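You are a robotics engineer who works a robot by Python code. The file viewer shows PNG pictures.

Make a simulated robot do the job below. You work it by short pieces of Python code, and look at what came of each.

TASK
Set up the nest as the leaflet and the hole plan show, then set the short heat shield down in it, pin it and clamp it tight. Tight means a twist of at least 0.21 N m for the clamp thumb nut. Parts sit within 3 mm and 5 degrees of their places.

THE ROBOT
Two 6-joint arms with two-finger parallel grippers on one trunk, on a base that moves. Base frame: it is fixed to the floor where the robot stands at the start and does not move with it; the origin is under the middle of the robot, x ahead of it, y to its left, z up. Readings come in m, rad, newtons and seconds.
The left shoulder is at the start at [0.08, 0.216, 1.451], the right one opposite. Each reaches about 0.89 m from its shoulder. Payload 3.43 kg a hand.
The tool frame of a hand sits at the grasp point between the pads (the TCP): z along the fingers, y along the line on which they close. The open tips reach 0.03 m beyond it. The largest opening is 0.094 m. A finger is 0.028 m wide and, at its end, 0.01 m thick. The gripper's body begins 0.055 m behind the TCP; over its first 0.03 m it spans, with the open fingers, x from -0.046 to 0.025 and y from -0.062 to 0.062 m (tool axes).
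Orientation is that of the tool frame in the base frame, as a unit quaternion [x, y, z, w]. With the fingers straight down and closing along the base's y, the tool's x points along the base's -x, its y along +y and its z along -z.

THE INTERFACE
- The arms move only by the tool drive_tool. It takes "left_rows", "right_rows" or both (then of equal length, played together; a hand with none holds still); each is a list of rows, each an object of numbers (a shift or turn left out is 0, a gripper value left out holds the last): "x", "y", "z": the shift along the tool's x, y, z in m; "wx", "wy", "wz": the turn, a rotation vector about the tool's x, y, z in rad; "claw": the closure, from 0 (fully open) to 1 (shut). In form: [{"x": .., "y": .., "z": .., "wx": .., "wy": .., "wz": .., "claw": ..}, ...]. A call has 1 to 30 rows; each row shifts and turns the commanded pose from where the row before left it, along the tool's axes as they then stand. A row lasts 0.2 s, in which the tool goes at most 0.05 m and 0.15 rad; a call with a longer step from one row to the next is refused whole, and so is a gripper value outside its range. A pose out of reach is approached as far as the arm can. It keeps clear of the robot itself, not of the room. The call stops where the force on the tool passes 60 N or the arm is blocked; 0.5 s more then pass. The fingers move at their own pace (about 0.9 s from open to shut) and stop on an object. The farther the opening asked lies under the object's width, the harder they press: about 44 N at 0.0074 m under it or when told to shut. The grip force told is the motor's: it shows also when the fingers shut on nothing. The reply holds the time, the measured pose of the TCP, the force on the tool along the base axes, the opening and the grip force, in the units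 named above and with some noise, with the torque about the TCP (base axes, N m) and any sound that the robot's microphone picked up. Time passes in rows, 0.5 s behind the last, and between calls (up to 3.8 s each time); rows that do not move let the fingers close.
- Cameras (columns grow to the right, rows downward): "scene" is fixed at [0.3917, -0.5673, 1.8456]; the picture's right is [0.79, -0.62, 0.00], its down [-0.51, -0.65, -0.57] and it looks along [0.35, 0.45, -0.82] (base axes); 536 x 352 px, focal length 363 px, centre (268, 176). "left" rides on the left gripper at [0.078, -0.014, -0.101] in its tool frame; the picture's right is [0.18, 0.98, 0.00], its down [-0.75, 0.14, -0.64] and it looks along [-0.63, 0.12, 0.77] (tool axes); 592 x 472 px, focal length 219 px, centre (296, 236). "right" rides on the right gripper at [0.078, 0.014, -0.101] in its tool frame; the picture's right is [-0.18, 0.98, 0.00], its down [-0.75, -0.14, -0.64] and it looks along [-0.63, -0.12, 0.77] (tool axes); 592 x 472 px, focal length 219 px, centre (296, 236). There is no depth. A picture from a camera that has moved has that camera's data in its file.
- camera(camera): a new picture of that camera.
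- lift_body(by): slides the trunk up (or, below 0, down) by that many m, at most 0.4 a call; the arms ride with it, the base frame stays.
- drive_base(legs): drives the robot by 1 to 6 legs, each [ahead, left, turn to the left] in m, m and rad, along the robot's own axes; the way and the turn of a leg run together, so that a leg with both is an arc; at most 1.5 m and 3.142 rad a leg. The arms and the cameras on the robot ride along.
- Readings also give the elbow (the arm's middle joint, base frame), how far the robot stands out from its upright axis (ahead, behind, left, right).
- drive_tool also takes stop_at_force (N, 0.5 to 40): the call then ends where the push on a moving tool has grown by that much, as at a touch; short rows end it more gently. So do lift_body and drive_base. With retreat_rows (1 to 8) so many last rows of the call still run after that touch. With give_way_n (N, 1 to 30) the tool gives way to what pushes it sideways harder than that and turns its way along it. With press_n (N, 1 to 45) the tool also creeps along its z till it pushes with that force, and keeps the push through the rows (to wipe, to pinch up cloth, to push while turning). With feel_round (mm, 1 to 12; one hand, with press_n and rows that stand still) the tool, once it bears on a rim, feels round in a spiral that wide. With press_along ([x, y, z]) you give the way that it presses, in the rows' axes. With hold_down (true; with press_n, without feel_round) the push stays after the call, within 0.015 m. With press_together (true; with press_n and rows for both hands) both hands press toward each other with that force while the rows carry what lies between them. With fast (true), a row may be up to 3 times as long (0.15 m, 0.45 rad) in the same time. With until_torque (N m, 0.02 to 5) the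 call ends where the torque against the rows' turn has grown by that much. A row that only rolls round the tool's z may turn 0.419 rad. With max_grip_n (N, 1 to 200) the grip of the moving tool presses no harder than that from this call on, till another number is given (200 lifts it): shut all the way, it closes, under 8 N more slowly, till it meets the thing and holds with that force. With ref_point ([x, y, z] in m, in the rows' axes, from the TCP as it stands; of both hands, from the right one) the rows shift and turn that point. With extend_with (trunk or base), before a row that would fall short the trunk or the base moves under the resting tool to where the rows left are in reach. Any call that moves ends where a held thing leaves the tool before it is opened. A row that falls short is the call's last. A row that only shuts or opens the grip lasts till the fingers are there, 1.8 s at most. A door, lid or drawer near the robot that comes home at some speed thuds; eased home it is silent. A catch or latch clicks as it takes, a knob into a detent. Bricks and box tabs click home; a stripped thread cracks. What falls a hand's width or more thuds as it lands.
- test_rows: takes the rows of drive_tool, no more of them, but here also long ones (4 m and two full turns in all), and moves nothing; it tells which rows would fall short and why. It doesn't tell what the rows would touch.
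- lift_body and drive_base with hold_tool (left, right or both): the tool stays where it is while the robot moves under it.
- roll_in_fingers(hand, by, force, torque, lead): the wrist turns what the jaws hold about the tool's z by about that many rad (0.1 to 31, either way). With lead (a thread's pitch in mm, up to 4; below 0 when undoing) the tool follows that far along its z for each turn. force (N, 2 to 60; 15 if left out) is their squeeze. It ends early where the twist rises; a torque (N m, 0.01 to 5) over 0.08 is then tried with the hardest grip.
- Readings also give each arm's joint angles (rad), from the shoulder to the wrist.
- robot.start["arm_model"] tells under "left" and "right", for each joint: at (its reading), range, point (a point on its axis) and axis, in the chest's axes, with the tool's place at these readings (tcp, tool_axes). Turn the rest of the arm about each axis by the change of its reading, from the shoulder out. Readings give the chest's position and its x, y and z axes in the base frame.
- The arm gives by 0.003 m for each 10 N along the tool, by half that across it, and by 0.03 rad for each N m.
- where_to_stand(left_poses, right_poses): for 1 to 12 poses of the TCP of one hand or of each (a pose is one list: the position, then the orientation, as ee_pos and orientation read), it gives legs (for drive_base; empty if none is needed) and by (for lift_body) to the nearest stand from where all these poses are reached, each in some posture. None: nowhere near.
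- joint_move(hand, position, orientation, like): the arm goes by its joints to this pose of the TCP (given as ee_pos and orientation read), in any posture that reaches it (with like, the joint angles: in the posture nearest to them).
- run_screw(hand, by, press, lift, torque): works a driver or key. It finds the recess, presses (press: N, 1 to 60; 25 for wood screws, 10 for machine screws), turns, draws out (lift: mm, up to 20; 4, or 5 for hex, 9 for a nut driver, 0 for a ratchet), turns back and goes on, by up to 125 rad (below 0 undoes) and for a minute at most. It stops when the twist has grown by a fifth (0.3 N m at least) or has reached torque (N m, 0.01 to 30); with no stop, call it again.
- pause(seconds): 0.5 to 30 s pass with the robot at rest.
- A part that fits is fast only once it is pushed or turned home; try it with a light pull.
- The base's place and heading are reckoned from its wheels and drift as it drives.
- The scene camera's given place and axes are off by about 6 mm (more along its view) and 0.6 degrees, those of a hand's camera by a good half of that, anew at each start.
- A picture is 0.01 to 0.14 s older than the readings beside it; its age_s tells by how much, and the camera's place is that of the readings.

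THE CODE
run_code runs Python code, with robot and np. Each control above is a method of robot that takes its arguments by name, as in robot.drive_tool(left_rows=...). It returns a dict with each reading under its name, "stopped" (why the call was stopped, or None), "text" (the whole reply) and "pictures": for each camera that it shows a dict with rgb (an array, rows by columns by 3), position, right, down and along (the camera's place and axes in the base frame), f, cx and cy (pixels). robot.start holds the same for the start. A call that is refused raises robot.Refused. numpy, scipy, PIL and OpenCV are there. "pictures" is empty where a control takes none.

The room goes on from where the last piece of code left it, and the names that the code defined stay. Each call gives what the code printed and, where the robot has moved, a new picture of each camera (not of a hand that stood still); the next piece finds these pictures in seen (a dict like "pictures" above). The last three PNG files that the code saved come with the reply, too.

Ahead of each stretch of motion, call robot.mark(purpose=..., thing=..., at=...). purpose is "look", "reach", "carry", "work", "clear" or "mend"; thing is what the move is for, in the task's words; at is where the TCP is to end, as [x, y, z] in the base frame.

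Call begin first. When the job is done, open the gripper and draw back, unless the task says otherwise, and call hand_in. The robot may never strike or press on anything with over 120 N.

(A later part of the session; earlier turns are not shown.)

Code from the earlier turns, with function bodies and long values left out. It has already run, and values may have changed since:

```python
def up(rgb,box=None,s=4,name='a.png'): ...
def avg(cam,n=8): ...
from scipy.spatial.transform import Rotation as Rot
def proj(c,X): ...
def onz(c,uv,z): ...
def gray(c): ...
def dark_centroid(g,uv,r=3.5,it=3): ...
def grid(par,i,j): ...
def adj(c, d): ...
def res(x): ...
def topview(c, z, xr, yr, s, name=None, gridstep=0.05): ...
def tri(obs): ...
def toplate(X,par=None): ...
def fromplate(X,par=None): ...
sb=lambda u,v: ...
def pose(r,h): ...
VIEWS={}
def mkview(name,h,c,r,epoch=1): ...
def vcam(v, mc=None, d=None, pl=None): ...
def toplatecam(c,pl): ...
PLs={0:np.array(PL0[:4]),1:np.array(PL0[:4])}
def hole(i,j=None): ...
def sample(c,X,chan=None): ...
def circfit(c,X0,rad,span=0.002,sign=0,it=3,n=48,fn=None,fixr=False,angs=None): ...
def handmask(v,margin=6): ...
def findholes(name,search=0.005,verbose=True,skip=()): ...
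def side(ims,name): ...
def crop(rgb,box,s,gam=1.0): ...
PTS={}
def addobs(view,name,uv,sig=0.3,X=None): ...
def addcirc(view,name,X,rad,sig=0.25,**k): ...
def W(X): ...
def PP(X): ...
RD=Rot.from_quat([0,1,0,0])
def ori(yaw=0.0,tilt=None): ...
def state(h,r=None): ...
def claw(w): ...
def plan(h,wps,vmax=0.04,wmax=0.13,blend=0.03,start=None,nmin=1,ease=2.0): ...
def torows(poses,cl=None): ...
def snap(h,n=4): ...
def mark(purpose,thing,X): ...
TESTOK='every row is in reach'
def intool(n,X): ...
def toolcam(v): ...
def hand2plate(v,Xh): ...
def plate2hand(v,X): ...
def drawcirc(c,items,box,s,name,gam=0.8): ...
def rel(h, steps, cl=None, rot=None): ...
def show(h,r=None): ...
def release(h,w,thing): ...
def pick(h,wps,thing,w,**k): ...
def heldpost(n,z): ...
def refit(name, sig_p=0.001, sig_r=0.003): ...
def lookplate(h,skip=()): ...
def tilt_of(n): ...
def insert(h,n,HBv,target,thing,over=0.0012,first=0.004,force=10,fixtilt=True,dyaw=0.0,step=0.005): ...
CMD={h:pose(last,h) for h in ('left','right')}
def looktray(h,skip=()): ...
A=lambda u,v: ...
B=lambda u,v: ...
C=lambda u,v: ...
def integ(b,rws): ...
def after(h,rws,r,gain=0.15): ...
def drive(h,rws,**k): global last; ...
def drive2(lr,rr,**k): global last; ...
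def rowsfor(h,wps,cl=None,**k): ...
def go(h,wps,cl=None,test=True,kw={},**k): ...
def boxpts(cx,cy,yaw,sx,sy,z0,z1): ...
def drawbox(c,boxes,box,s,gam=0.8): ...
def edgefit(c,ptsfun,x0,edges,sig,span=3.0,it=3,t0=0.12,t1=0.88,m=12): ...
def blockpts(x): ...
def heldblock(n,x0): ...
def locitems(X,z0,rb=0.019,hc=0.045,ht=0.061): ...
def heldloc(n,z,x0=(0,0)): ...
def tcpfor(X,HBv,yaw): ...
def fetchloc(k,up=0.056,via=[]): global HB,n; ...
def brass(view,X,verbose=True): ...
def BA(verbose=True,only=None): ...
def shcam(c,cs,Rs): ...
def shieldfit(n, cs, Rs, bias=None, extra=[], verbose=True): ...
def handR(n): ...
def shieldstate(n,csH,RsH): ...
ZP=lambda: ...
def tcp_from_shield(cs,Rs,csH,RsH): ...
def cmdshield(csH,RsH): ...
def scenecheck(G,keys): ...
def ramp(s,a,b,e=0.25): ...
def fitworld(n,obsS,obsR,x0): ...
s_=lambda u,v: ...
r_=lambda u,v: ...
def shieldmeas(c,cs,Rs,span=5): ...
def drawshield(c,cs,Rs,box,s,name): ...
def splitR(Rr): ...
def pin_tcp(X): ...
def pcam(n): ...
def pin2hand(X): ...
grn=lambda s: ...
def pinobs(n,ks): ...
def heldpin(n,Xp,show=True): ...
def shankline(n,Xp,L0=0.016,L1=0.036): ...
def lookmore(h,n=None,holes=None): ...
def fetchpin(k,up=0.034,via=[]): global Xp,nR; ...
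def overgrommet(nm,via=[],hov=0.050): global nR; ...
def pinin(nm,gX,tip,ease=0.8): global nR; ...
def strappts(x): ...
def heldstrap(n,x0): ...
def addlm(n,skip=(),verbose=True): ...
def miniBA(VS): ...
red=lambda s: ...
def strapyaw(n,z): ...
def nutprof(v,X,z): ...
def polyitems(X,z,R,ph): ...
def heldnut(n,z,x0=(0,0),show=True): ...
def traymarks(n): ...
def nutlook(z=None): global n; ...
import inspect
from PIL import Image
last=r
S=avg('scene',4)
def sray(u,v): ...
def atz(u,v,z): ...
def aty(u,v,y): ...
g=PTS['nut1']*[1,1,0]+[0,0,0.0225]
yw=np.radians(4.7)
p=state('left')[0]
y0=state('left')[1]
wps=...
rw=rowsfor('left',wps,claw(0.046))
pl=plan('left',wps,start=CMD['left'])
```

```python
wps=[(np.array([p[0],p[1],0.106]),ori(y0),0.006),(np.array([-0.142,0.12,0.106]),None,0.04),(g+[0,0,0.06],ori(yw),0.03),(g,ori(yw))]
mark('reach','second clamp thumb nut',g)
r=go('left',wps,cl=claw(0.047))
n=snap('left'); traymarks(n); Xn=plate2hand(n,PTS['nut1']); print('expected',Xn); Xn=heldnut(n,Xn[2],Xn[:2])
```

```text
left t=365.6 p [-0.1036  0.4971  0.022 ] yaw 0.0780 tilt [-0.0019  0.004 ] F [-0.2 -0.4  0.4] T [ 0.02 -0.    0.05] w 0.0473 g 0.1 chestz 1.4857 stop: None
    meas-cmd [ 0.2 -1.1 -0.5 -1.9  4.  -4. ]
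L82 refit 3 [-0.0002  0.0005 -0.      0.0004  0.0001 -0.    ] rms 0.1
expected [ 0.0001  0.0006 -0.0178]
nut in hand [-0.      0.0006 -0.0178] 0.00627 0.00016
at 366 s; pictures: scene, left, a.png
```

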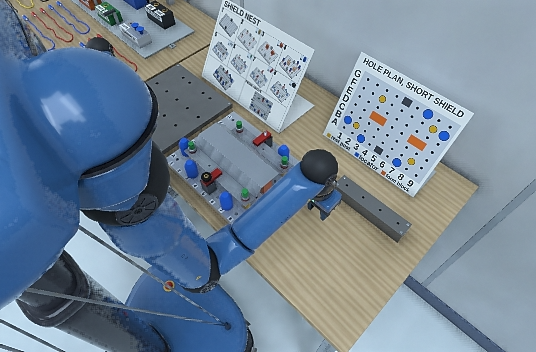

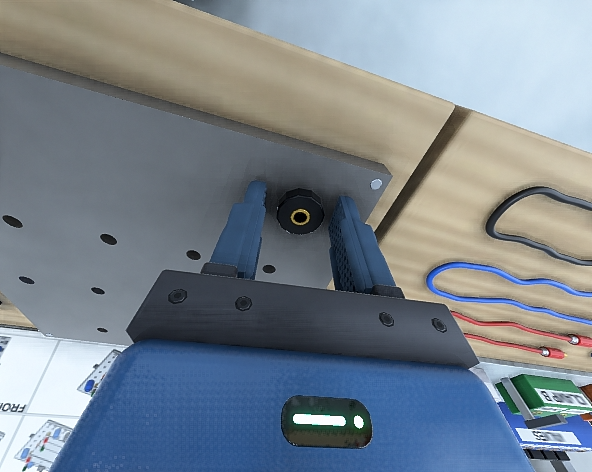

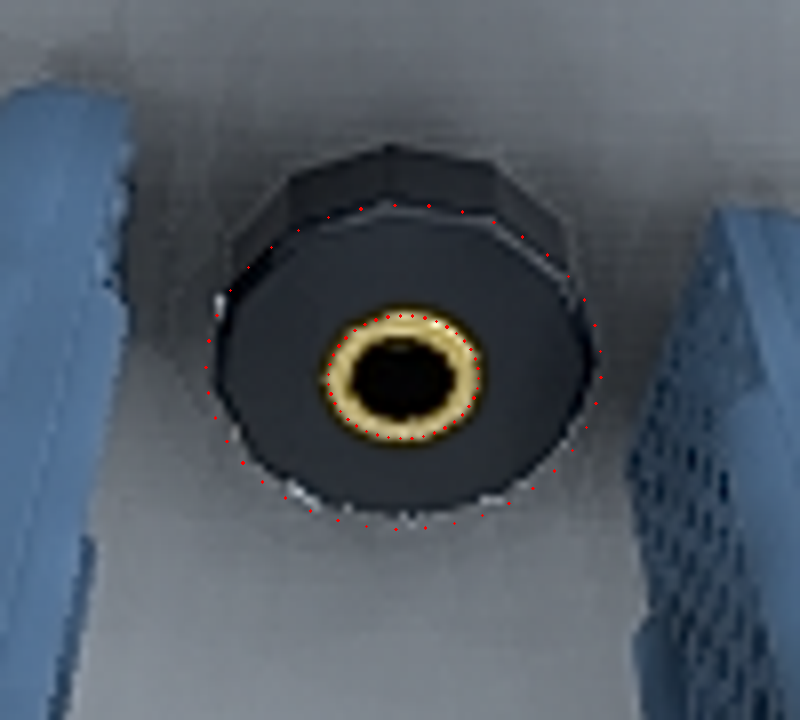

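```python
r=drive('left',[{'claw':1.0}])
n=snap('left'); Xn=heldnut(n,Xn[2],Xn[:2],show=False)
assert 0.028<last['left_grip_width']<0.033
HNb=Xn-[0,0,0.0162]; yw=np.radians(108)
T=tcpfor([0.12,0,0.070],HNb,yw); print(T, PTS['studG'])
p=state('left')[0]
wps=[(p+[0,0,0.045],ori(state('left')[1]),0.025),(np.array([0.035,0.2,0.124]),None,0.05),(T+[0,0,0.024],ori(yw),0.014),(T,ori(yw))]
rw=rowsfor('left',wps); print(len(rw)); t=robot.test_rows(left_rows=rw)['text']; print(t)
pl=plan('left',wps,start=CMD['left'])
for q,Q in pl: print(np.round(PP(q),4), round(float(np.degrees((Rot.from_euler('z',-PLs[1][3])*Q*RD.inv()).as_rotvec()[2])),1))
if TESTOK in t:
    mark('carry','second clamp thumb nut',T)
    r=go('left',wps)
    X2,b=nutlook()
```

```text
left t=366.6 p [-0.1034  0.497   0.0222] yaw 0.0780 tilt [-0.0019  0.004 ] F [-0.8  0.4 -0.6] T [ 0.02  0.06 -0.03] w 0.03 g 43.8 chestz 1.4857 stop: None
    meas-cmd [ 0.4 -1.  -0.2 -1.6  3.4 -3.4]
nut in hand [-0.0002 -0.0001 -0.0178] 0.00621 0.00016
[0.1199 0.0002 0.104 ] [0.12  0.    0.066]
20
every row is in reach
[-0.1037  0.4979  0.0224] 4.6
[-0.1037  0.4977  0.0323] 4.6
[-0.1026  0.4954  0.055 ] 4.5
[-0.0979  0.4852  0.0677] 6.6
[-0.0845  0.4564  0.075 ] 13.0
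[-0.0681  0.4213  0.0817] 20.4
[-0.0518  0.3862  0.0884] 27.8
[-0.0354  0.3511  0.0951] 35.2
[-0.0191  0.3161  0.1018] 42.6
[-0.0027  0.281   0.1085] 50.0
[0.0136 0.2459 0.1152] 57.4
[0.0298 0.2106 0.1208] 64.8
[0.0456 0.1749 0.1241] 72.2
[0.061  0.1389 0.1252] 79.6
[0.0763 0.1027 0.1259] 87.0
[0.0917 0.0666 0.1267] 94.4
[0.107  0.0304 0.1274] 101.8
[0.1171 0.0067 0.1267] 106.9
[0.1192 0.0018 0.122 ] 108.0
[0.1199 0.0002 0.1137] 108.0
[0.1199 0.0002 0.104 ] 108.0
left t=371.0 p [ 0.1191 -0.002   0.1021] yaw 1.8857 tilt [0.0041 0.0018] F [0.2 0.1 0.1] T [ 0.    0.   -0.01] w 0.03 g 44.1 chestz 1.4864 stop: None
    meas-cmd [-0.8 -2.2 -1.9  4.1  1.8  0.7]
L84 refit 1 [-0.0008  0.0008  0.0003  0.0006  0.0006 -0.0002] rms 0.15
L84 refit 1 [-0.0008  0.0008  0.0003  0.0006  0.0006 -0.0002] rms 0.15
['G6']
L84 refit 4 [-0.0009  0.0009 -0.0004  0.0016  0.0015  0.0003] rms 0.67
nut in hand [-0.0001 -0.     -0.0178] 0.00624 0.00011
nut bottom [ 0.1184 -0.0009  0.0678] (np.float64(1.8861238845633874), array([ 0.0043,  0.001 , -0.    ]))
at 371 s; pictures: scene, left, a.png
```

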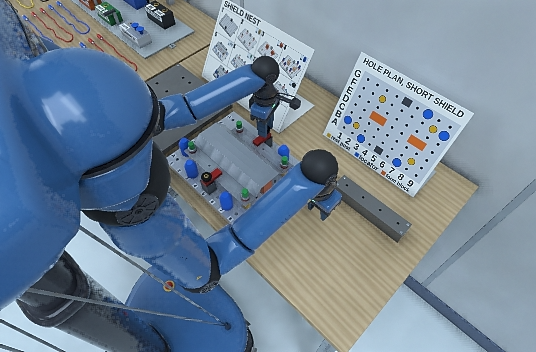

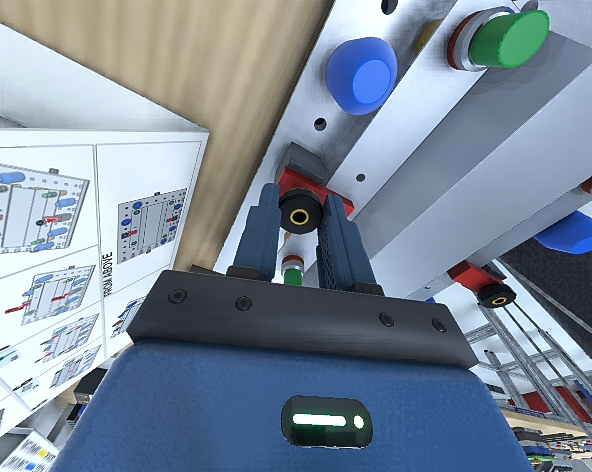

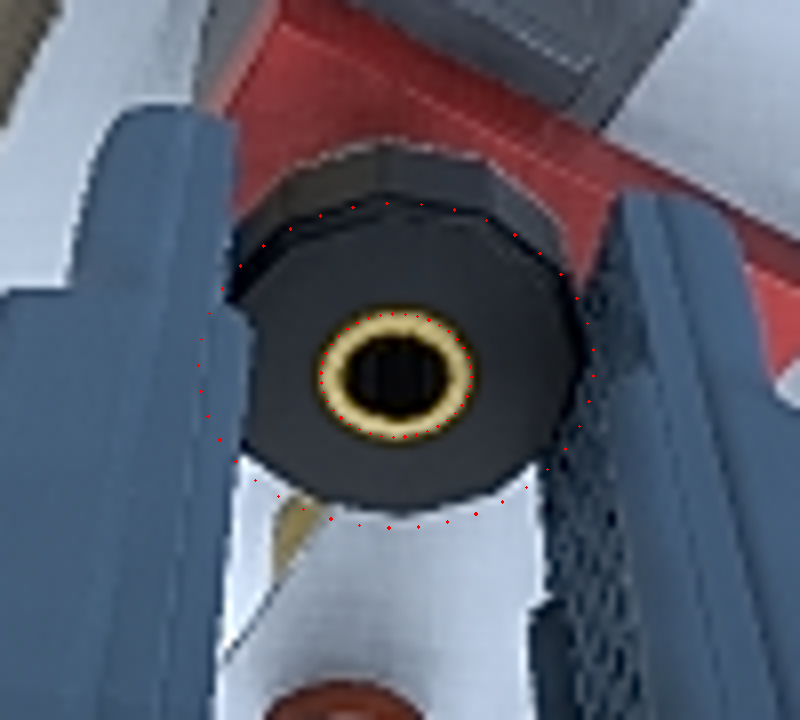

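```python
d=np.array([0.12,0,0])-b*[1,1,0]
mark('carry','second clamp thumb nut',[0.12,0,0.093])
r=drive('left',rel('left',[(d[0],d[1],0)]))
X2,b=nutlook()
nr=snap('right'); c=vcam(nr); uv=proj(c,[0.12,0,0.066]); print(uv)
up(c['rgb'],(int(min(uv[0]-45,592-90)),int(uv[1]-40),int(min(uv[0]+45,592)),int(uv[1]+40)),10,'b.png')
```

```text
left t=371.5 p [0.1193 0.0007 0.1031] yaw 1.8868 tilt [0.0041 0.0018] F [-0.3 -0.6  0.3] T [ 0.01 -0.01  0.01] w 0.03 g 43.8 chestz 1.4864 stop: None
    meas-cmd [-2.1 -0.1 -0.6  3.5  1.5  1.7]
L85 refit 1 [ 0.0006  0.     -0.0001  0.0001 -0.0005  0.0002] rms 0.09
L85 refit 1 [ 0.0006  0.     -0.0001  0.0001 -0.0005  0.0002] rms 0.09
['G6']
L85 refit 5 [ 0.0006  0.0002 -0.0014  0.0016  0.0023  0.0001] rms 0.64
nut in hand [-0.0001 -0.     -0.0178] 0.00624 0.00011
nut bottom [0.1199 0.0009 0.0677] (np.float64(1.88562976894214), array([0.0043, 0.0021, 0.    ]))
[610.5406 211.6633]
at 372 s; pictures: scene, a.png, b.png
```

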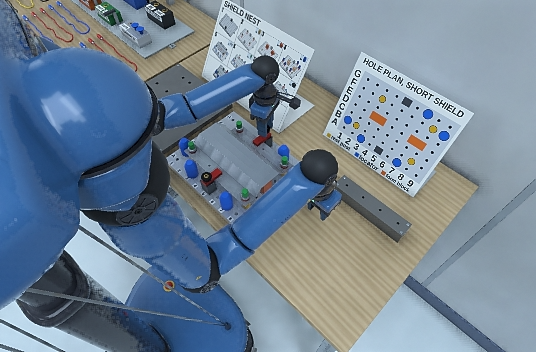

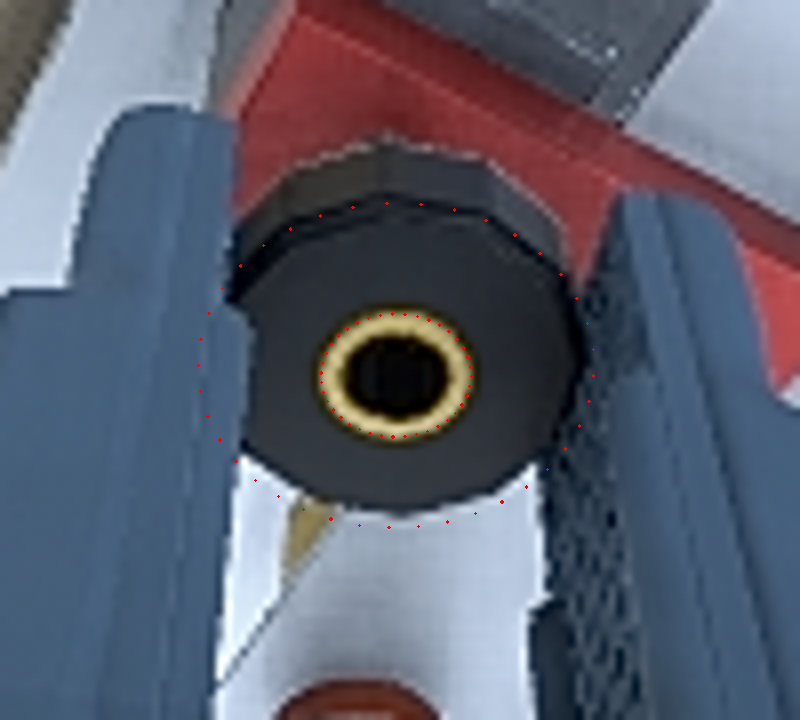

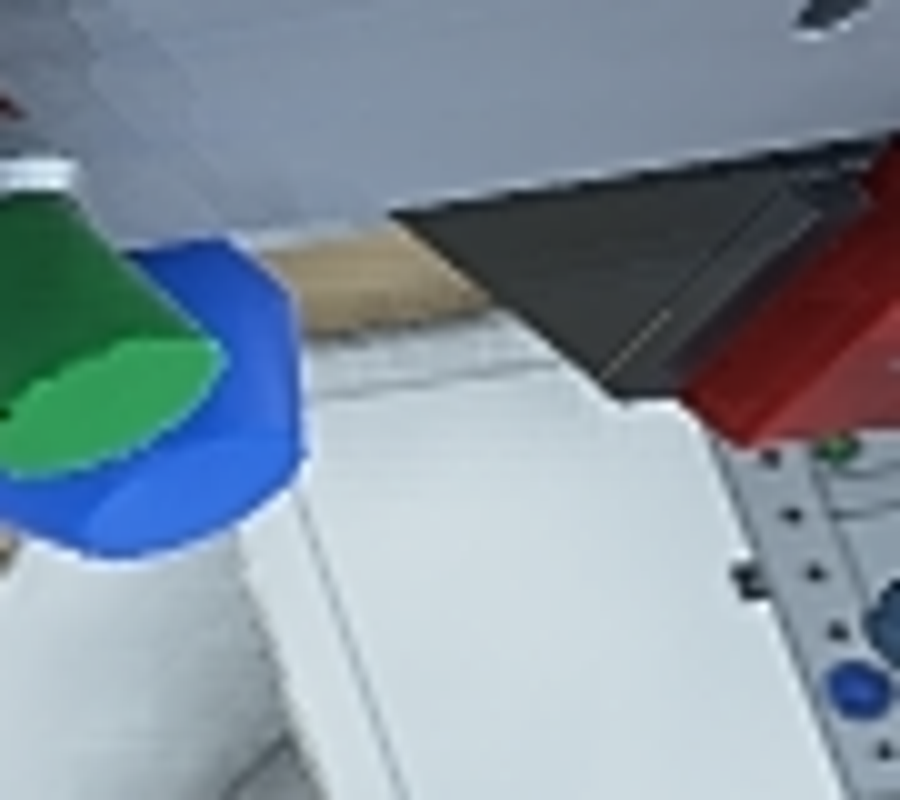

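```python
st=[(0,-0.0007,-0.001)]+[(0,0,-0.0012)]*9
r=drive('left',rel('left',st),stop_at_force=3)
print(r['text'].split('\n')[3], [l for l in r['text'].split('\n') if 'allow' in l])
X2,b=nutlook()
```

```text
left t=373.9 p [ 0.1203 -0.0009  0.0935] yaw 1.8857 tilt [ 0.0046 -0.0038] F [0.1 0.1 1.1] T [ 0.06 -0.04  0.03] w 0.03 g 44.4 chestz 1.4849 stop: stopped in row 9 (left hand): the force on the tool changed by as much as was asked; the commanded pose now lies on the row's line, as far along as the tool got
    ["stopped in row 9 (left hand): the force on the tool changed by as much as was asked; the commanded pose now lies on the row's line, as far along as the tool got"]
    meas-cmd [-0.8 -0.9  1.7  3.5 -4.3  0.4]
left_contact_force: [0.1, 0.1, 1.1] ["left joints allow a turn about the tool's z of: [5.236, -0.698]"]
L87 refit 1 [-0.0003  0.0005  0.0001  0.0003  0.0003 -0.0001] rms 0.07
L87 refit 1 [-0.0003  0.0005  0.0001  0.0003  0.0003 -0.0001] rms 0.07
['G6']
L87 refit 5 [-0.0003  0.0006 -0.0005  0.0012  0.0031 -0.0008] rms 0.69
nut in hand [-0.0001 -0.     -0.0178] 0.00621 0.00011
nut bottom [ 0.1202 -0.0001  0.059 ] (np.float64(1.884791200431412), array([ 0.0053, -0.0006, -0.    ]))
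at 374 s; pictures: scene, left, a.png
```

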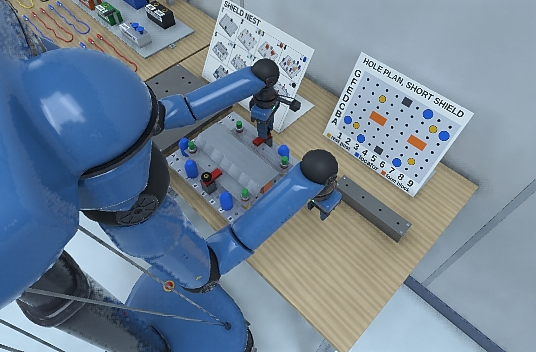

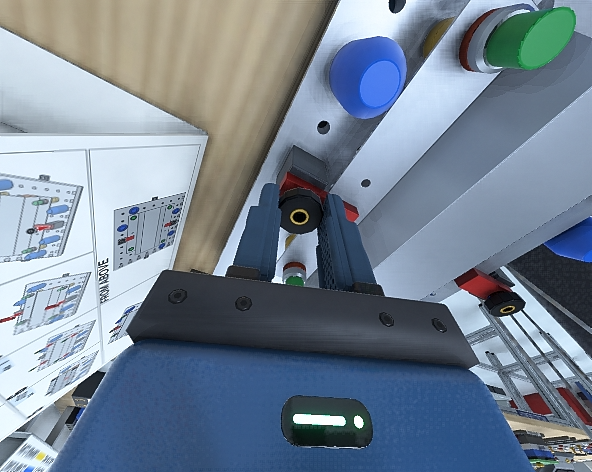

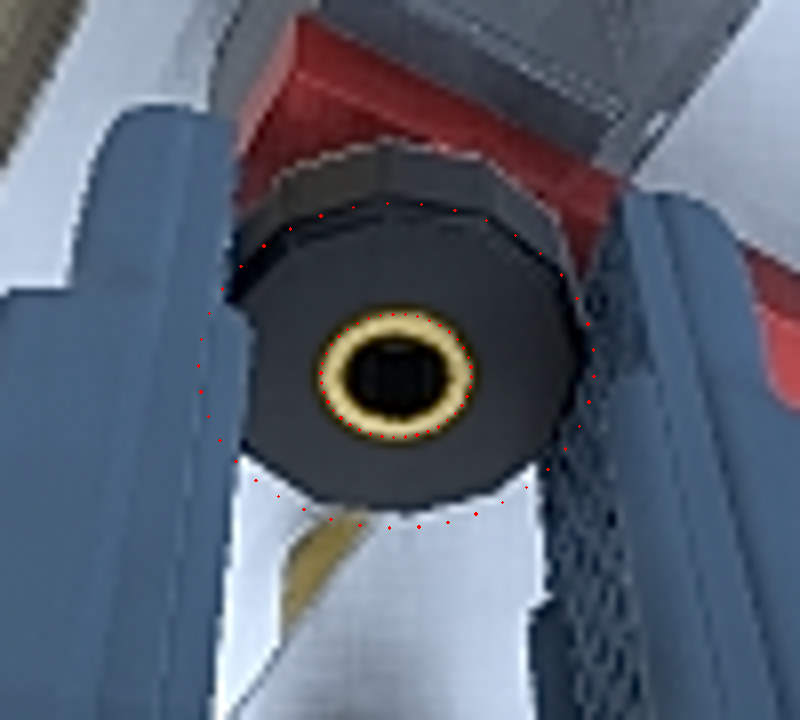

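```python
mark('work','second clamp thumb nut',[0.12,0,0.088])
rw=[{'wz':0.2}]+[{'wz':0.4}]*7+[{'wz':0.3}]
r=drive('left',rw,press_n=4,until_torque=0.2)
print([l for l in r['text'].split('\n') if 'allow' in l or 'joint angles' in l])
X2,b=nutlook()
```

```text
left t=376.5 p [0.1201 0.0008 0.0924] yaw -1.4185 tilt [0.0014 0.0043] F [-1.8  2.2  3.1] T [-0.04  0.   -0.01] w 0.03 g 44.0 chestz 1.4852 stop: None
    meas-cmd [-0.2  1.6 -1.1 -0.3  4.4 -3.9]
['left_joint angles: [-0.37, 0.49, 0.0, 1.272, 0.002, -1.766, -1.054]', 'right_joint angles: [0.204, 0.007, 0.0, 2.068, 0.037, -1.906, -0.182]', "left joints allow a turn about the tool's z of: [1.92, -4.014]"]
L88 refit 2 [ 0.0001 -0.0007 -0.     -0.0006 -0.0001  0.0004] rms 0.15
L88 refit 2 [ 0.0001 -0.0007 -0.     -0.0006 -0.0001  0.0004] rms 0.15
['G3', 'G4']
L88 refit 3 [ 0.     -0.0007 -0.     -0.0006 -0.0002  0.0001] rms 0.16
nut in hand [-0.0002 -0.0001 -0.0178] 0.00629 0.00015
nut bottom [0.1197 0.0003 0.0584] (np.float64(-1.417096717524777), array([0.0011, 0.0041, 0.    ]))
at 376 s; pictures: scene, left, a.png
```

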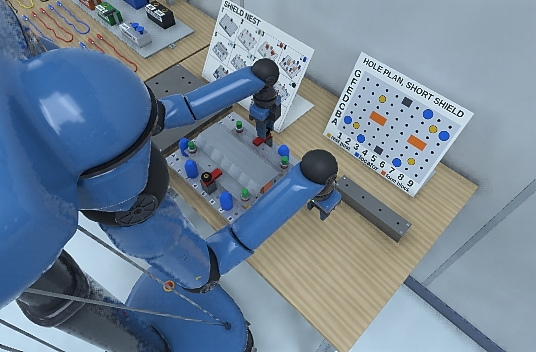

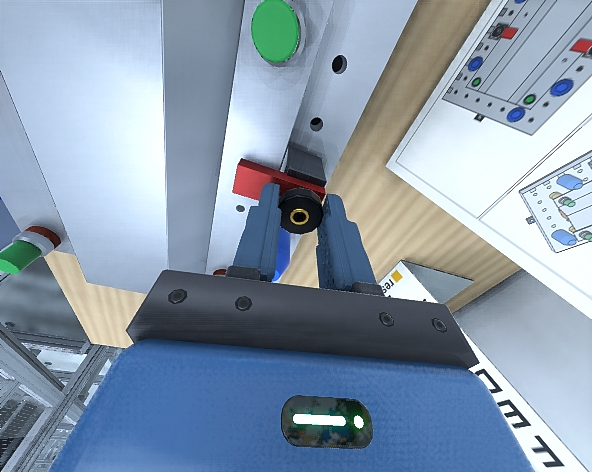

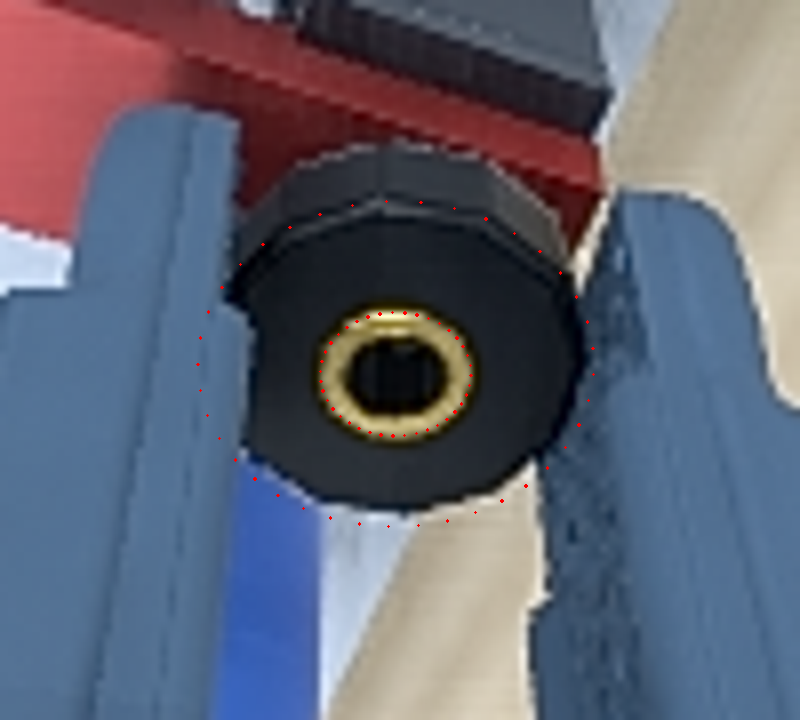

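```python
r=robot.roll_in_fingers(hand='left',by=31,lead=1.25,torque=0.3)
last=r; CMD['left']=pose(last,'left')
print(r['text'].split('\n')[-3:], state('left'), r['stopped'])
n=lookmore('left'); addlm(n,verbose=False)
if VIEWS[n]['obs']: refit(n)
for z in (-0.018,-0.017,-0.016):
    X2=heldnut(n,z,(0,0)); print(hand2plate(n,X2))
```

```text
['chest axes: [[0.9913, 0.1315, -0.0003], [-0.1315, 0.9913, 0.0001], [0.0003, 0.0, 1.0]]', 'fingers rolled: 17.279', 'strokes: 7'] (array([0.1199, 0.0006, 0.0886]), np.float64(-2.9970718728696566), array([ 0.   , -0.002, -0.   ])) None
L89 refit 9 [ 0.0002 -0.0006  0.0001  0.0004  0.0002  0.0004] rms 0.16
L89 refit 9 [ 0.0002 -0.0006  0.0001  0.0004  0.0002  0.0004] rms 0.16
['E1', 'F1', 'F2', 'G1', 'G2', 'G3', 'G4', 'G6', 'G9']
L89 refit 14 [ 0.0003 -0.0005  0.0001 -0.0002  0.0007  0.0006] rms 0.31
nut in hand [ 0.0003 -0.     -0.018 ] 0.00629 0.00013
[0.1198 0.0001 0.0707]
nut in hand [-0.0004 -0.0002 -0.017 ] 0.00623 0.00013
[0.1205 0.0004 0.0717]
nut in hand [-0.0011 -0.0003 -0.016 ] 0.00618 0.00013
[0.1211 0.0006 0.0727]
at 438 s; pictures: scene, left, a.png
```

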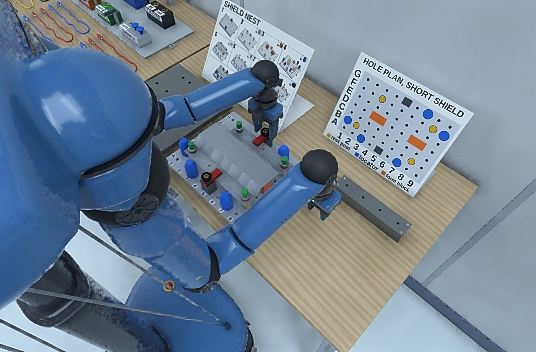

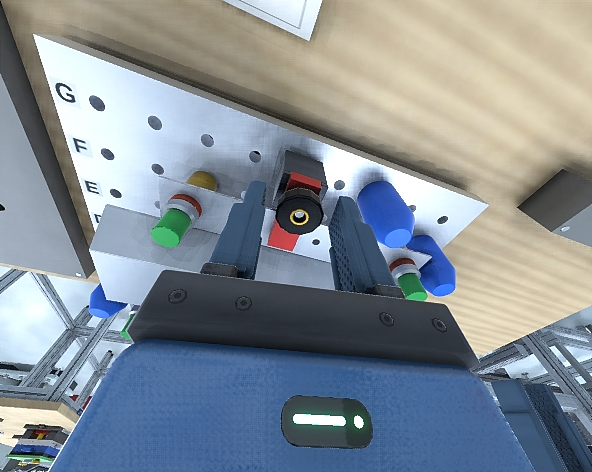

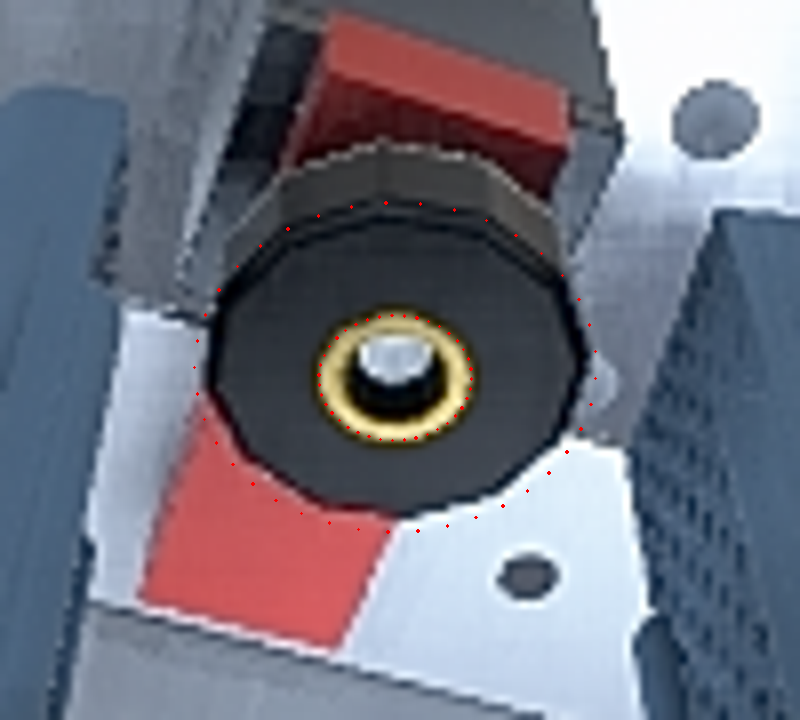

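```python
r=robot.roll_in_fingers(hand='left',by=15,lead=1.25,torque=0.3)
last=r; CMD['left']=pose(last,'left')
print(r['text'].split('\n')[-3:], state('left'), r['stopped'], r['left_grip_width'])
n=lookmore('left'); addlm(n,verbose=False)
if VIEWS[n]['obs']: refit(n)
for z in (-0.018,-0.017,-0.016):
    X2=heldnut(n,z,(0,0)); print(hand2plate(n,X2))
up(vcam(n)['rgb'],None,2,'b.png')
```

```text
['fingers rolled: 11.868', 'strokes: 6', 'stopped: the twist at the wrist rose to the torque asked for'] (array([ 0.1201, -0.0008,  0.0867]), np.float64(-2.307262995518414), array([ 0.0033, -0.0031, -0.    ])) the twist at the wrist rose to the torque asked for 0.0467
L90 refit 4 [ 0.0001  0.0008 -0.0003  0.0005 -0.0001  0.0003] rms 0.09
L90 refit 4 [ 0.0001  0.0008 -0.0003  0.0005 -0.0001  0.0003] rms 0.09
['E1', 'F2', 'G3', 'G4']
L90 refit 7 [ 0.      0.0011 -0.0001 -0.0014 -0.0012  0.0007] rms 0.5
nut in hand [ 0.0016  0.0001 -0.018 ] 0.0065 0.00013
[ 0.1193 -0.001   0.0686]
nut in hand [ 0.0009 -0.0001 -0.017 ] 0.00644 0.00013
[ 0.1197 -0.0004  0.0696]
nut in hand [ 0.0002 -0.0002 -0.016 ] 0.00638 0.00013
[0.12   0.0003 0.0706]
at 499 s; pictures: scene, left, a.png, b.png
```

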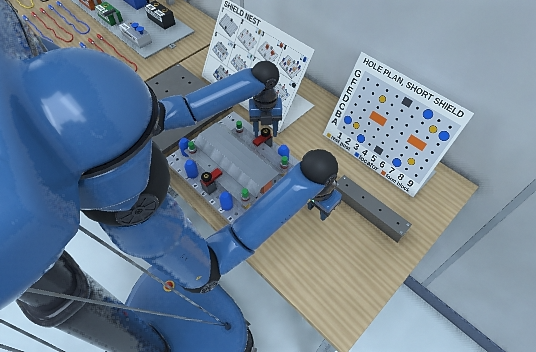

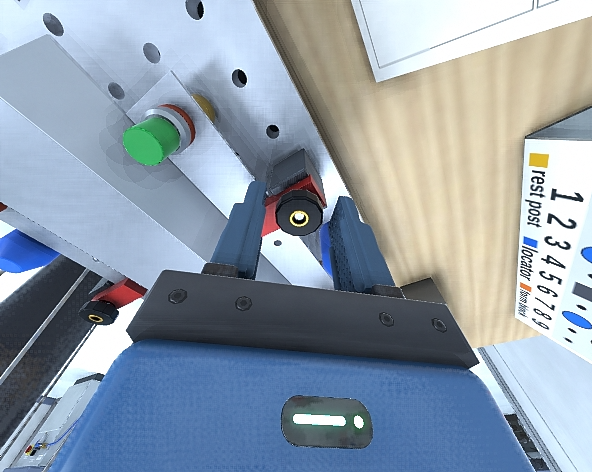

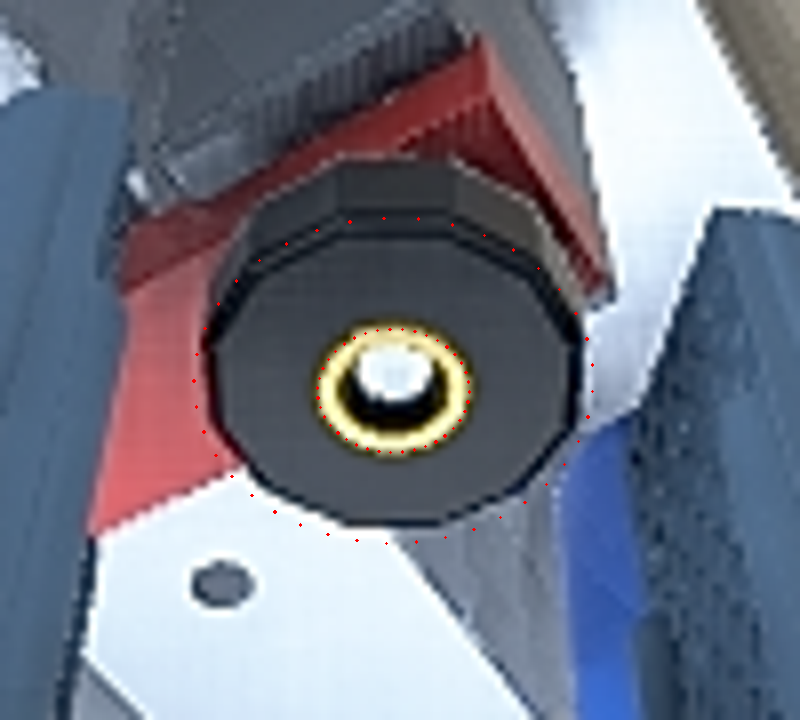

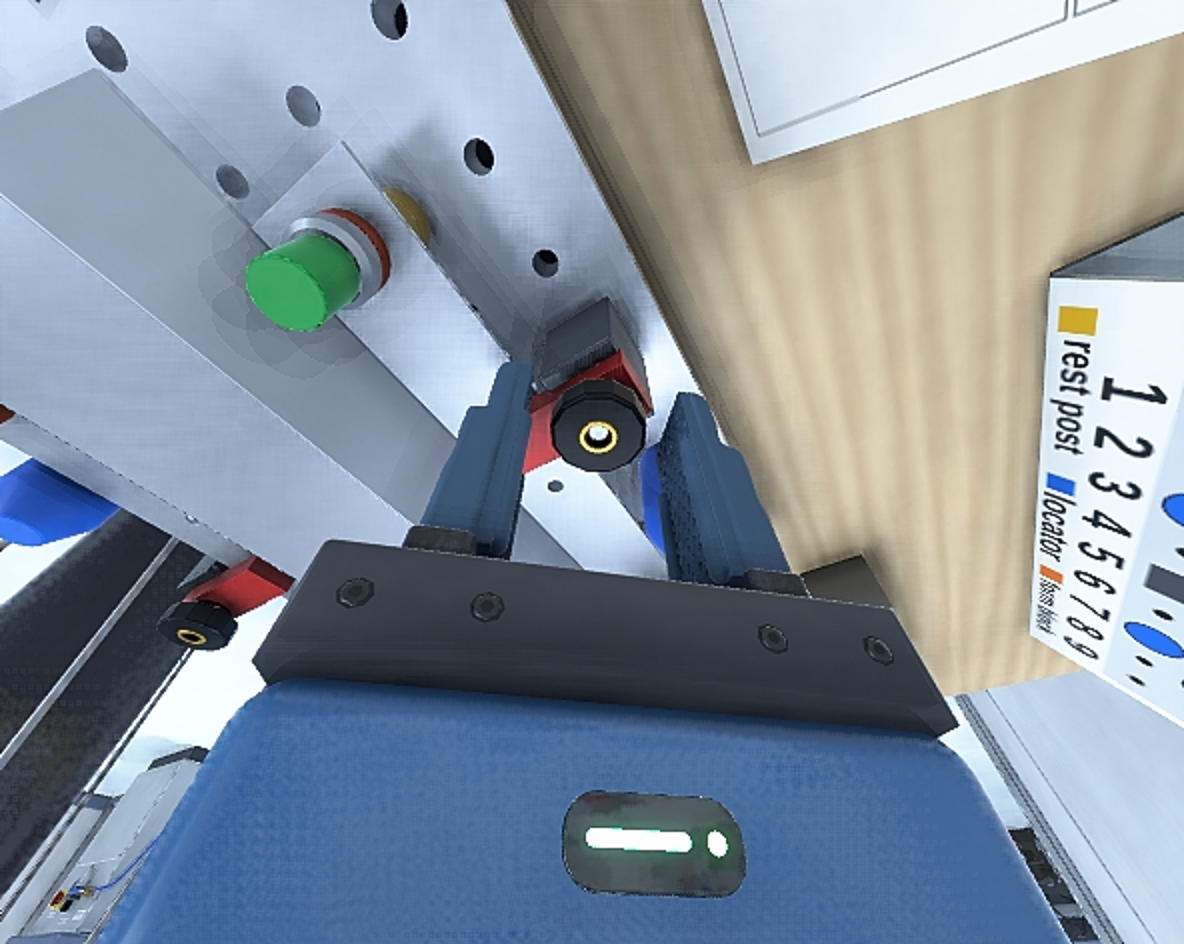

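```python
print(r['text'])
ims=[]
for k in ('L80','L81','L89','L90'):
    c=toolcam(k); X=heldnut(k,-0.017,(0,0),show=False); u,v=proj(c,X)
    im=Image.fromarray(np.clip(c['rgb'],0,255).astype(np.uint8)).transform((400,400),Image.EXTENT,(u+0.5-12.5,v+0.5-12.5,u+0.5+12.5,v+0.5+12.5),Image.BICUBIC); ims.append(im)
    ys=np.arange(-7,7.01,0.5); import scipy.ndimage as ndi
    prof=ndi.map_coordinates(c['rgb'][...,2].astype(float),[v+ys,u+0*ys],order=1); print(k,np.round(prof).astype(int))
o=Image.new('RGB',(1600,400)); [o.paste(im,(400*i,0)) for i,im in enumerate(ims)]; o.save('a.png')
c=toolcam('L90'); print('px per mm of depth',proj(c,[0,0,-0.021])-proj(c,[0,0,-0.020]))
```

```text
clock: 499.2
left_ee_pos: [0.8485, 0.0404, 0.9978]
left_orientation: [0.887, 0.461, 0.002, -0.001]
left_contact_force: [0.1, 0.4, -0.4]
left_mean force: [-0.05, -0.05, 0.26]
left_wrist_torque: [0.01, 0.02, -0.03]
left_grip_width: 0.0467
left_grasp_force: 0.0
left_joint angles: [-0.372, 0.485, 0.0, 1.264, -0.005, -1.747, -1.943]
left_elbow: [0.5361, 0.1166, 1.1826]
right_ee_pos: [0.7679, -0.2835, 1.0431]
right_orientation: [-0.063, 0.994, 0.006, 0.085]
right_contact_force: [0.8, -0.1, 0.0]
right_mean force: [-0.09, -0.05, -0.02]
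right_wrist_torque: [0.02, -0.01, 0.0]
right_grip_width: 0.0325
right_grasp_force: 0.0
right_joint angles: [0.204, 0.007, 0.0, 2.068, 0.037, -1.908, -0.182]
right_elbow: [0.4378, -0.2673, 1.1224]
trunk travel left (down, up): [-0.818, 0.022]
robot x, y, heading: [0.2914, -0.0561, 0.132]
stands out: [0.629, 0.403, 0.357, 0.351]
chest position: [0.2916, -0.06, 1.486]
chest axes: [[0.9913, 0.1315, -0.0003], [-0.1315, 0.9913, 0.0001], [0.0003, 0.0, 1.0]]
fingers rolled: 11.868
strokes: 6
stopped: the twist at the wrist rose to the torque asked for
nut in hand [-0.0005 -0.0001 -0.017 ] 0.00623 0.00011
L80 [49 46 40 32 33 42 47 48 49 49 50 51 46 36 23  8  2  3  3  1  1  0  3  8 30 64 79 81 59]
nut in hand [ 0.0005  0.     -0.017 ] 0.00629 0.00016
L81 [ 96  98 121 141 154 165 169 171 170 169 168 169 174 174 154 125  65  16   9   3   1   0   0  16  92 150 135 115  71]
nut in hand [-0.0004 -0.0002 -0.017 ] 0.00623 0.00013
L89 [105  93 149 213 208 195 191 189 189 189 192 195 176 154  93  28  15   8   7   6   3   0   0   0  57 121 143 160  93]
nut in hand [ 0.0009 -0.0001 -0.017 ] 0.00644 0.00013
L90 [150 186 219 235 249 252 254 248 244 247 249 249 250 250 235 131  39  20   4   2   0   0   7  51  97 152 191 143  97]
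px per mm of depth [-0.0097 -0.8697]
at 499 s; pictures: a.png
```

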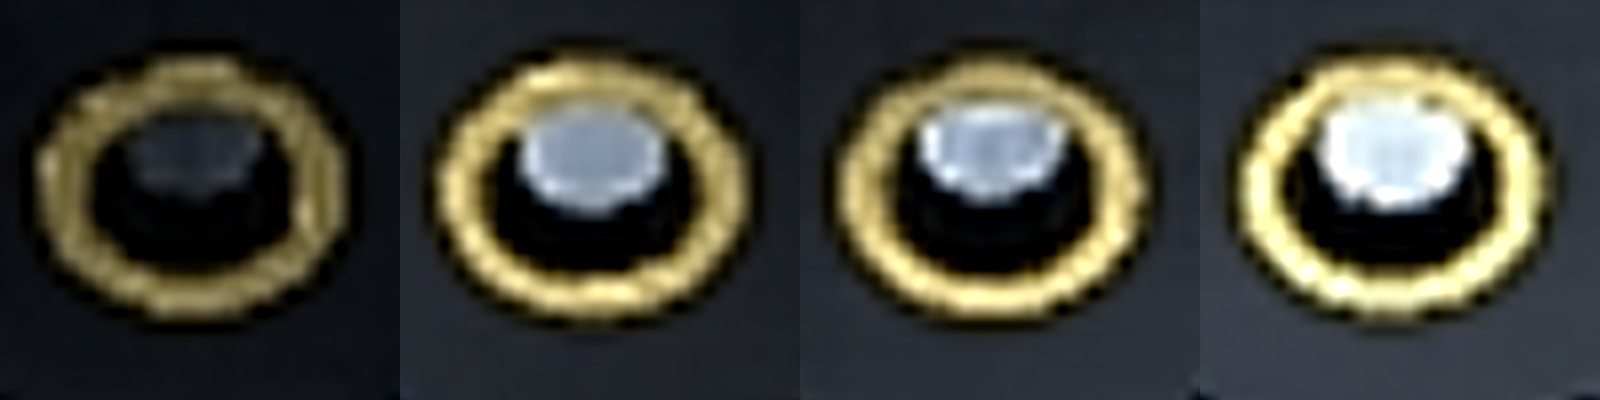

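```python
mark('work','second clamp thumb nut',state('left')[0])
r=drive('left',[{'claw':1.0}])
y0=state('left')[1]; n0=snap('left')
r=drive('left',[{'wz':0.015}]*20,until_torque=0.26)
print(r['text']); print('turned',y0-state('left')[1])
n1=snap('left')
a=up(vcam(n0)['rgb'],(260,180,340,250),10,'a.png'); b_=up(vcam(n1)['rgb'],(260,180,340,250),10,'a.png')
o=Image.new('RGB',(1600,700)); o.paste(a,(0,0)); o.paste(b_,(800,0)); o.save('a.png')
```

```text
left t=500.3 p [ 0.12   -0.0006  0.0872] yaw -2.3073 tilt [ 0.0051 -0.0024] F [-1.6  0.6  0.2] T [ 0.28  0.17 -0.02] w 0.0309 g 44.0 chestz 1.486 stop: None
    meas-cmd [-0.1  0.2  0.5  1.9  0.7  0. ]
left t=501.1 p [ 0.12   -0.0006  0.0871] yaw -2.3100 tilt [0.0063 0.0002] F [ 0.1 -0.5  2.3] T [0.26 0.3  0.02] w 0.0309 g 43.6 chestz 1.4861 stop: stopped in row 2 (left hand): the torque grew by the amount asked; the commanded pose is now the measured one
    ['stopped in row 2 (left hand): the torque grew by the amount asked; the commanded pose is now the measured one']
    meas-cmd [ -0.1   0.2   0.3   2.3   1.7 297.3]
clock: 501.1
left_ee_pos: [0.8484, 0.0406, 0.9982]
left_orientation: [0.888, 0.46, 0.001, -0.003]
left_contact_force: [0.2, -0.5, 2.3]
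left_wrist_torque: [0.22, 0.33, 0.02]
left_grip_width: 0.0309
left_grasp_force: 43.6
left_joint angles: [-0.372, 0.487, 0.0, 1.264, -0.005, -1.749, -1.946]
left_elbow: [0.5361, 0.1166, 1.1826]
right_ee_pos: [0.7677, -0.2834, 1.0432]
right_orientation: [-0.063, 0.994, 0.006, 0.085]
right_contact_force: [-0.2, -0.1, -0.6]
right_wrist_torque: [0.0, -0.01, 0.02]
right_grip_width: 0.0325
right_grasp_force: 0.0
right_joint angles: [0.204, 0.007, 0.0, 2.068, 0.037, -1.906, -0.182]
right_elbow: [0.4378, -0.2673, 1.1224]
left joints allow a turn about the tool's z of: [1.047, -4.887]
trunk travel left (down, up): [-0.818, 0.022]
robot x, y, heading: [0.2914, -0.0561, 0.132]
stands out: [0.63, 0.403, 0.357, 0.351]
chest position: [0.2913, -0.0599, 1.4861]
chest axes: [[0.9913, 0.1315, -0.0001], [-0.1315, 0.9913, 0.0], [0.0, 0.0, 1.0]]
stopped in row 2 (left hand): the torque grew by the amount asked; the commanded pose is now the measured one
turned 0.0027021581708419617
at 501 s; pictures: scene, left, a.png
```

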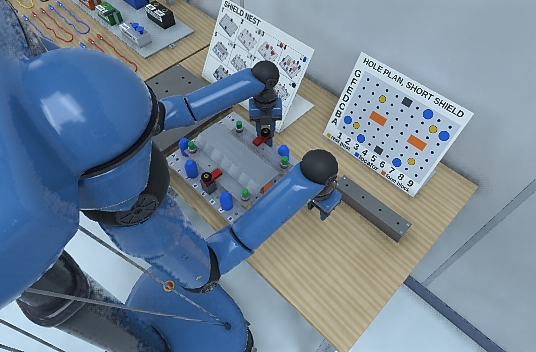

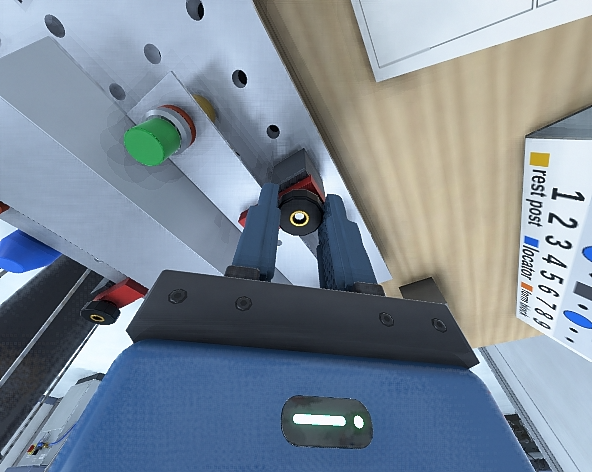

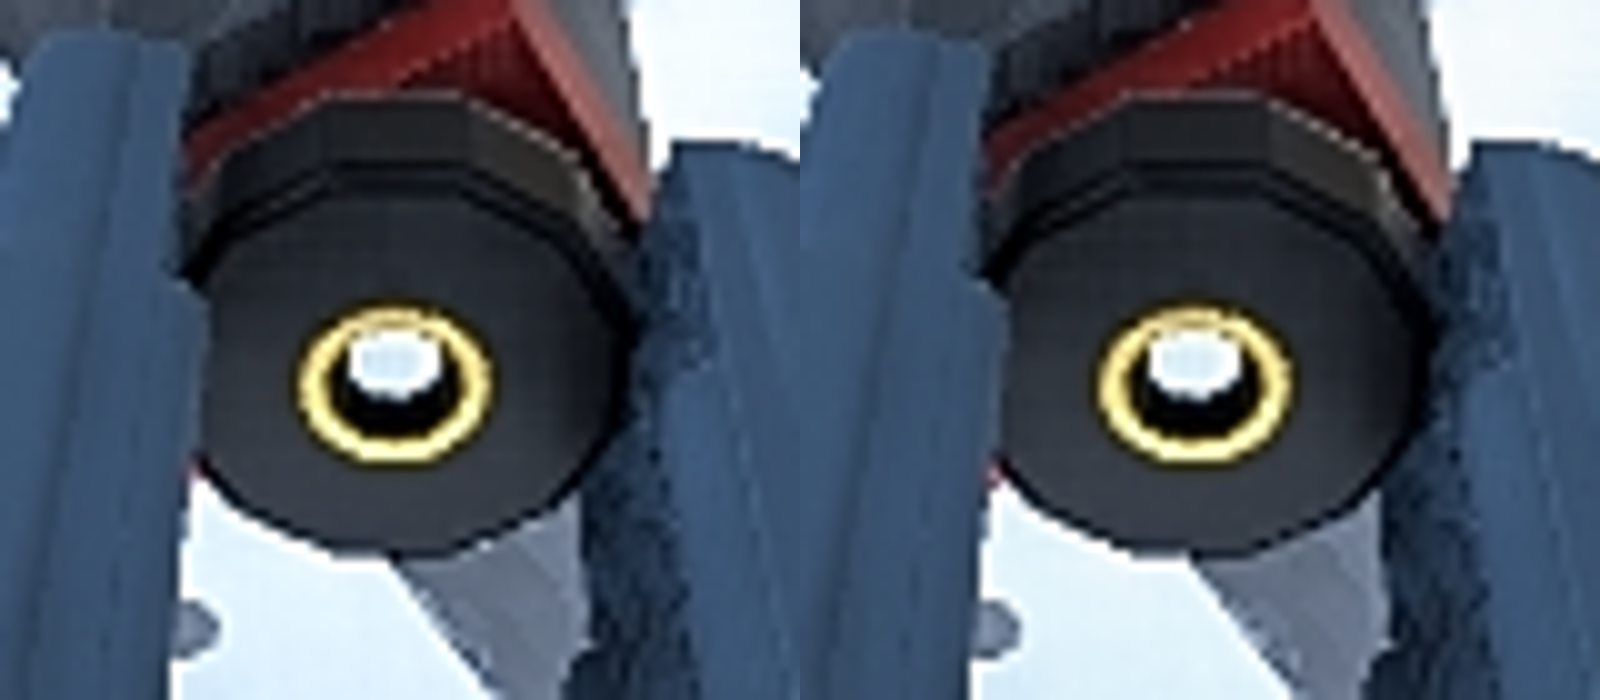

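```python
p,y0,_=state('left'); E=np.array([0.05,0.29,0.14])
mark('clear','second clamp thumb nut',E)
wps=[(np.array([p[0],p[1],0.14]),ori(y0),0.02),(E,ori(y0))]
rw=[{'claw':float(claw(0.05))}]+rowsfor('left',wps,claw(0.05))
t=robot.test_rows(left_rows=rw)['text']; print(t)
if TESTOK in t:
    r=drive('left',rw)
    print([l for l in r['text'].split('\n') if 'sound' in l.lower() or 'heard' in l.lower()])
    S=avg('scene',4); up(S['rgb'],(130,20,480,250),4,'s.png')
    nl=snap('left'); up(vcam(nl)['rgb'],None,2,'l.png')
    nr=snap('right'); up(vcam(nr)['rgb'],None,2,'r.png')
```

```text
left hand would fall short: row 11, 13 (row 11: joint 5 at its end (1 is at the shoulder); short by 0.037 m and 0.0 rad; no clear posture reaches the last pose from here; it does with the base -0.071 m ahead and 0.071 to the left; it does with the tool turned by [0.262, 0.052, 0.0] rad about the base axes; with extend_with the robot looks for a place from which the rows are in reach)
at 501 s; pictures: scene
```

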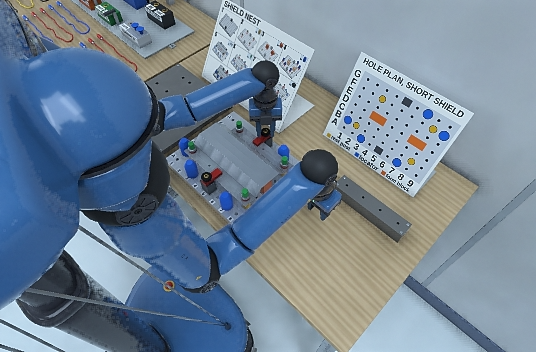

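```python
for E in (np.array([0.08,0.30,0.135]),np.array([0.09,0.30,0.13]),np.array([0.10,0.30,0.128])):
    wps=[(np.array([p[0],p[1],0.135]),ori(y0),0.02),(E,ori(y0))]
    rw=[{'claw':float(claw(0.05))}]+rowsfor('left',wps,claw(0.05))
    t=robot.test_rows(left_rows=rw)['text']; print(E,t)
    if TESTOK in t: break
if TESTOK in t:
    mark('clear','second clamp thumb nut',E)
    r=drive('left',rw)
    print(r['text'].split('\n')[-2:])
    S=avg('scene',4); up(S['rgb'],(130,20,480,250),4,'s.png')
    nl=snap('left'); up(vcam(nl)['rgb'],None,2,'l.png')
    nr=snap('right'); up(vcam(nr)['rgb'],None,2,'r.png')
```

```text
[0.08  0.3   0.135] every row is in reach
left t=504.8 p [0.0815 0.3014 0.1349] yaw -2.3100 tilt [-0.0024 -0.0051] F [ 0.5 -0.2 -0.5] T [-0.01  0.    0.05] w 0.0495 g 0.1 chestz 1.4861 stop: None
    meas-cmd [ 1.4  1.4 -0.1 -2.4 -5.1  0. ]
['chest position: [0.2914, -0.0597, 1.4861]', 'chest axes: [[0.9913, 0.1315, -0.0001], [-0.1315, 0.9913, -0.0001], [0.0001, 0.0002, 1.0]]']
at 505 s; pictures: scene, left, s.png, l.png, r.png
```

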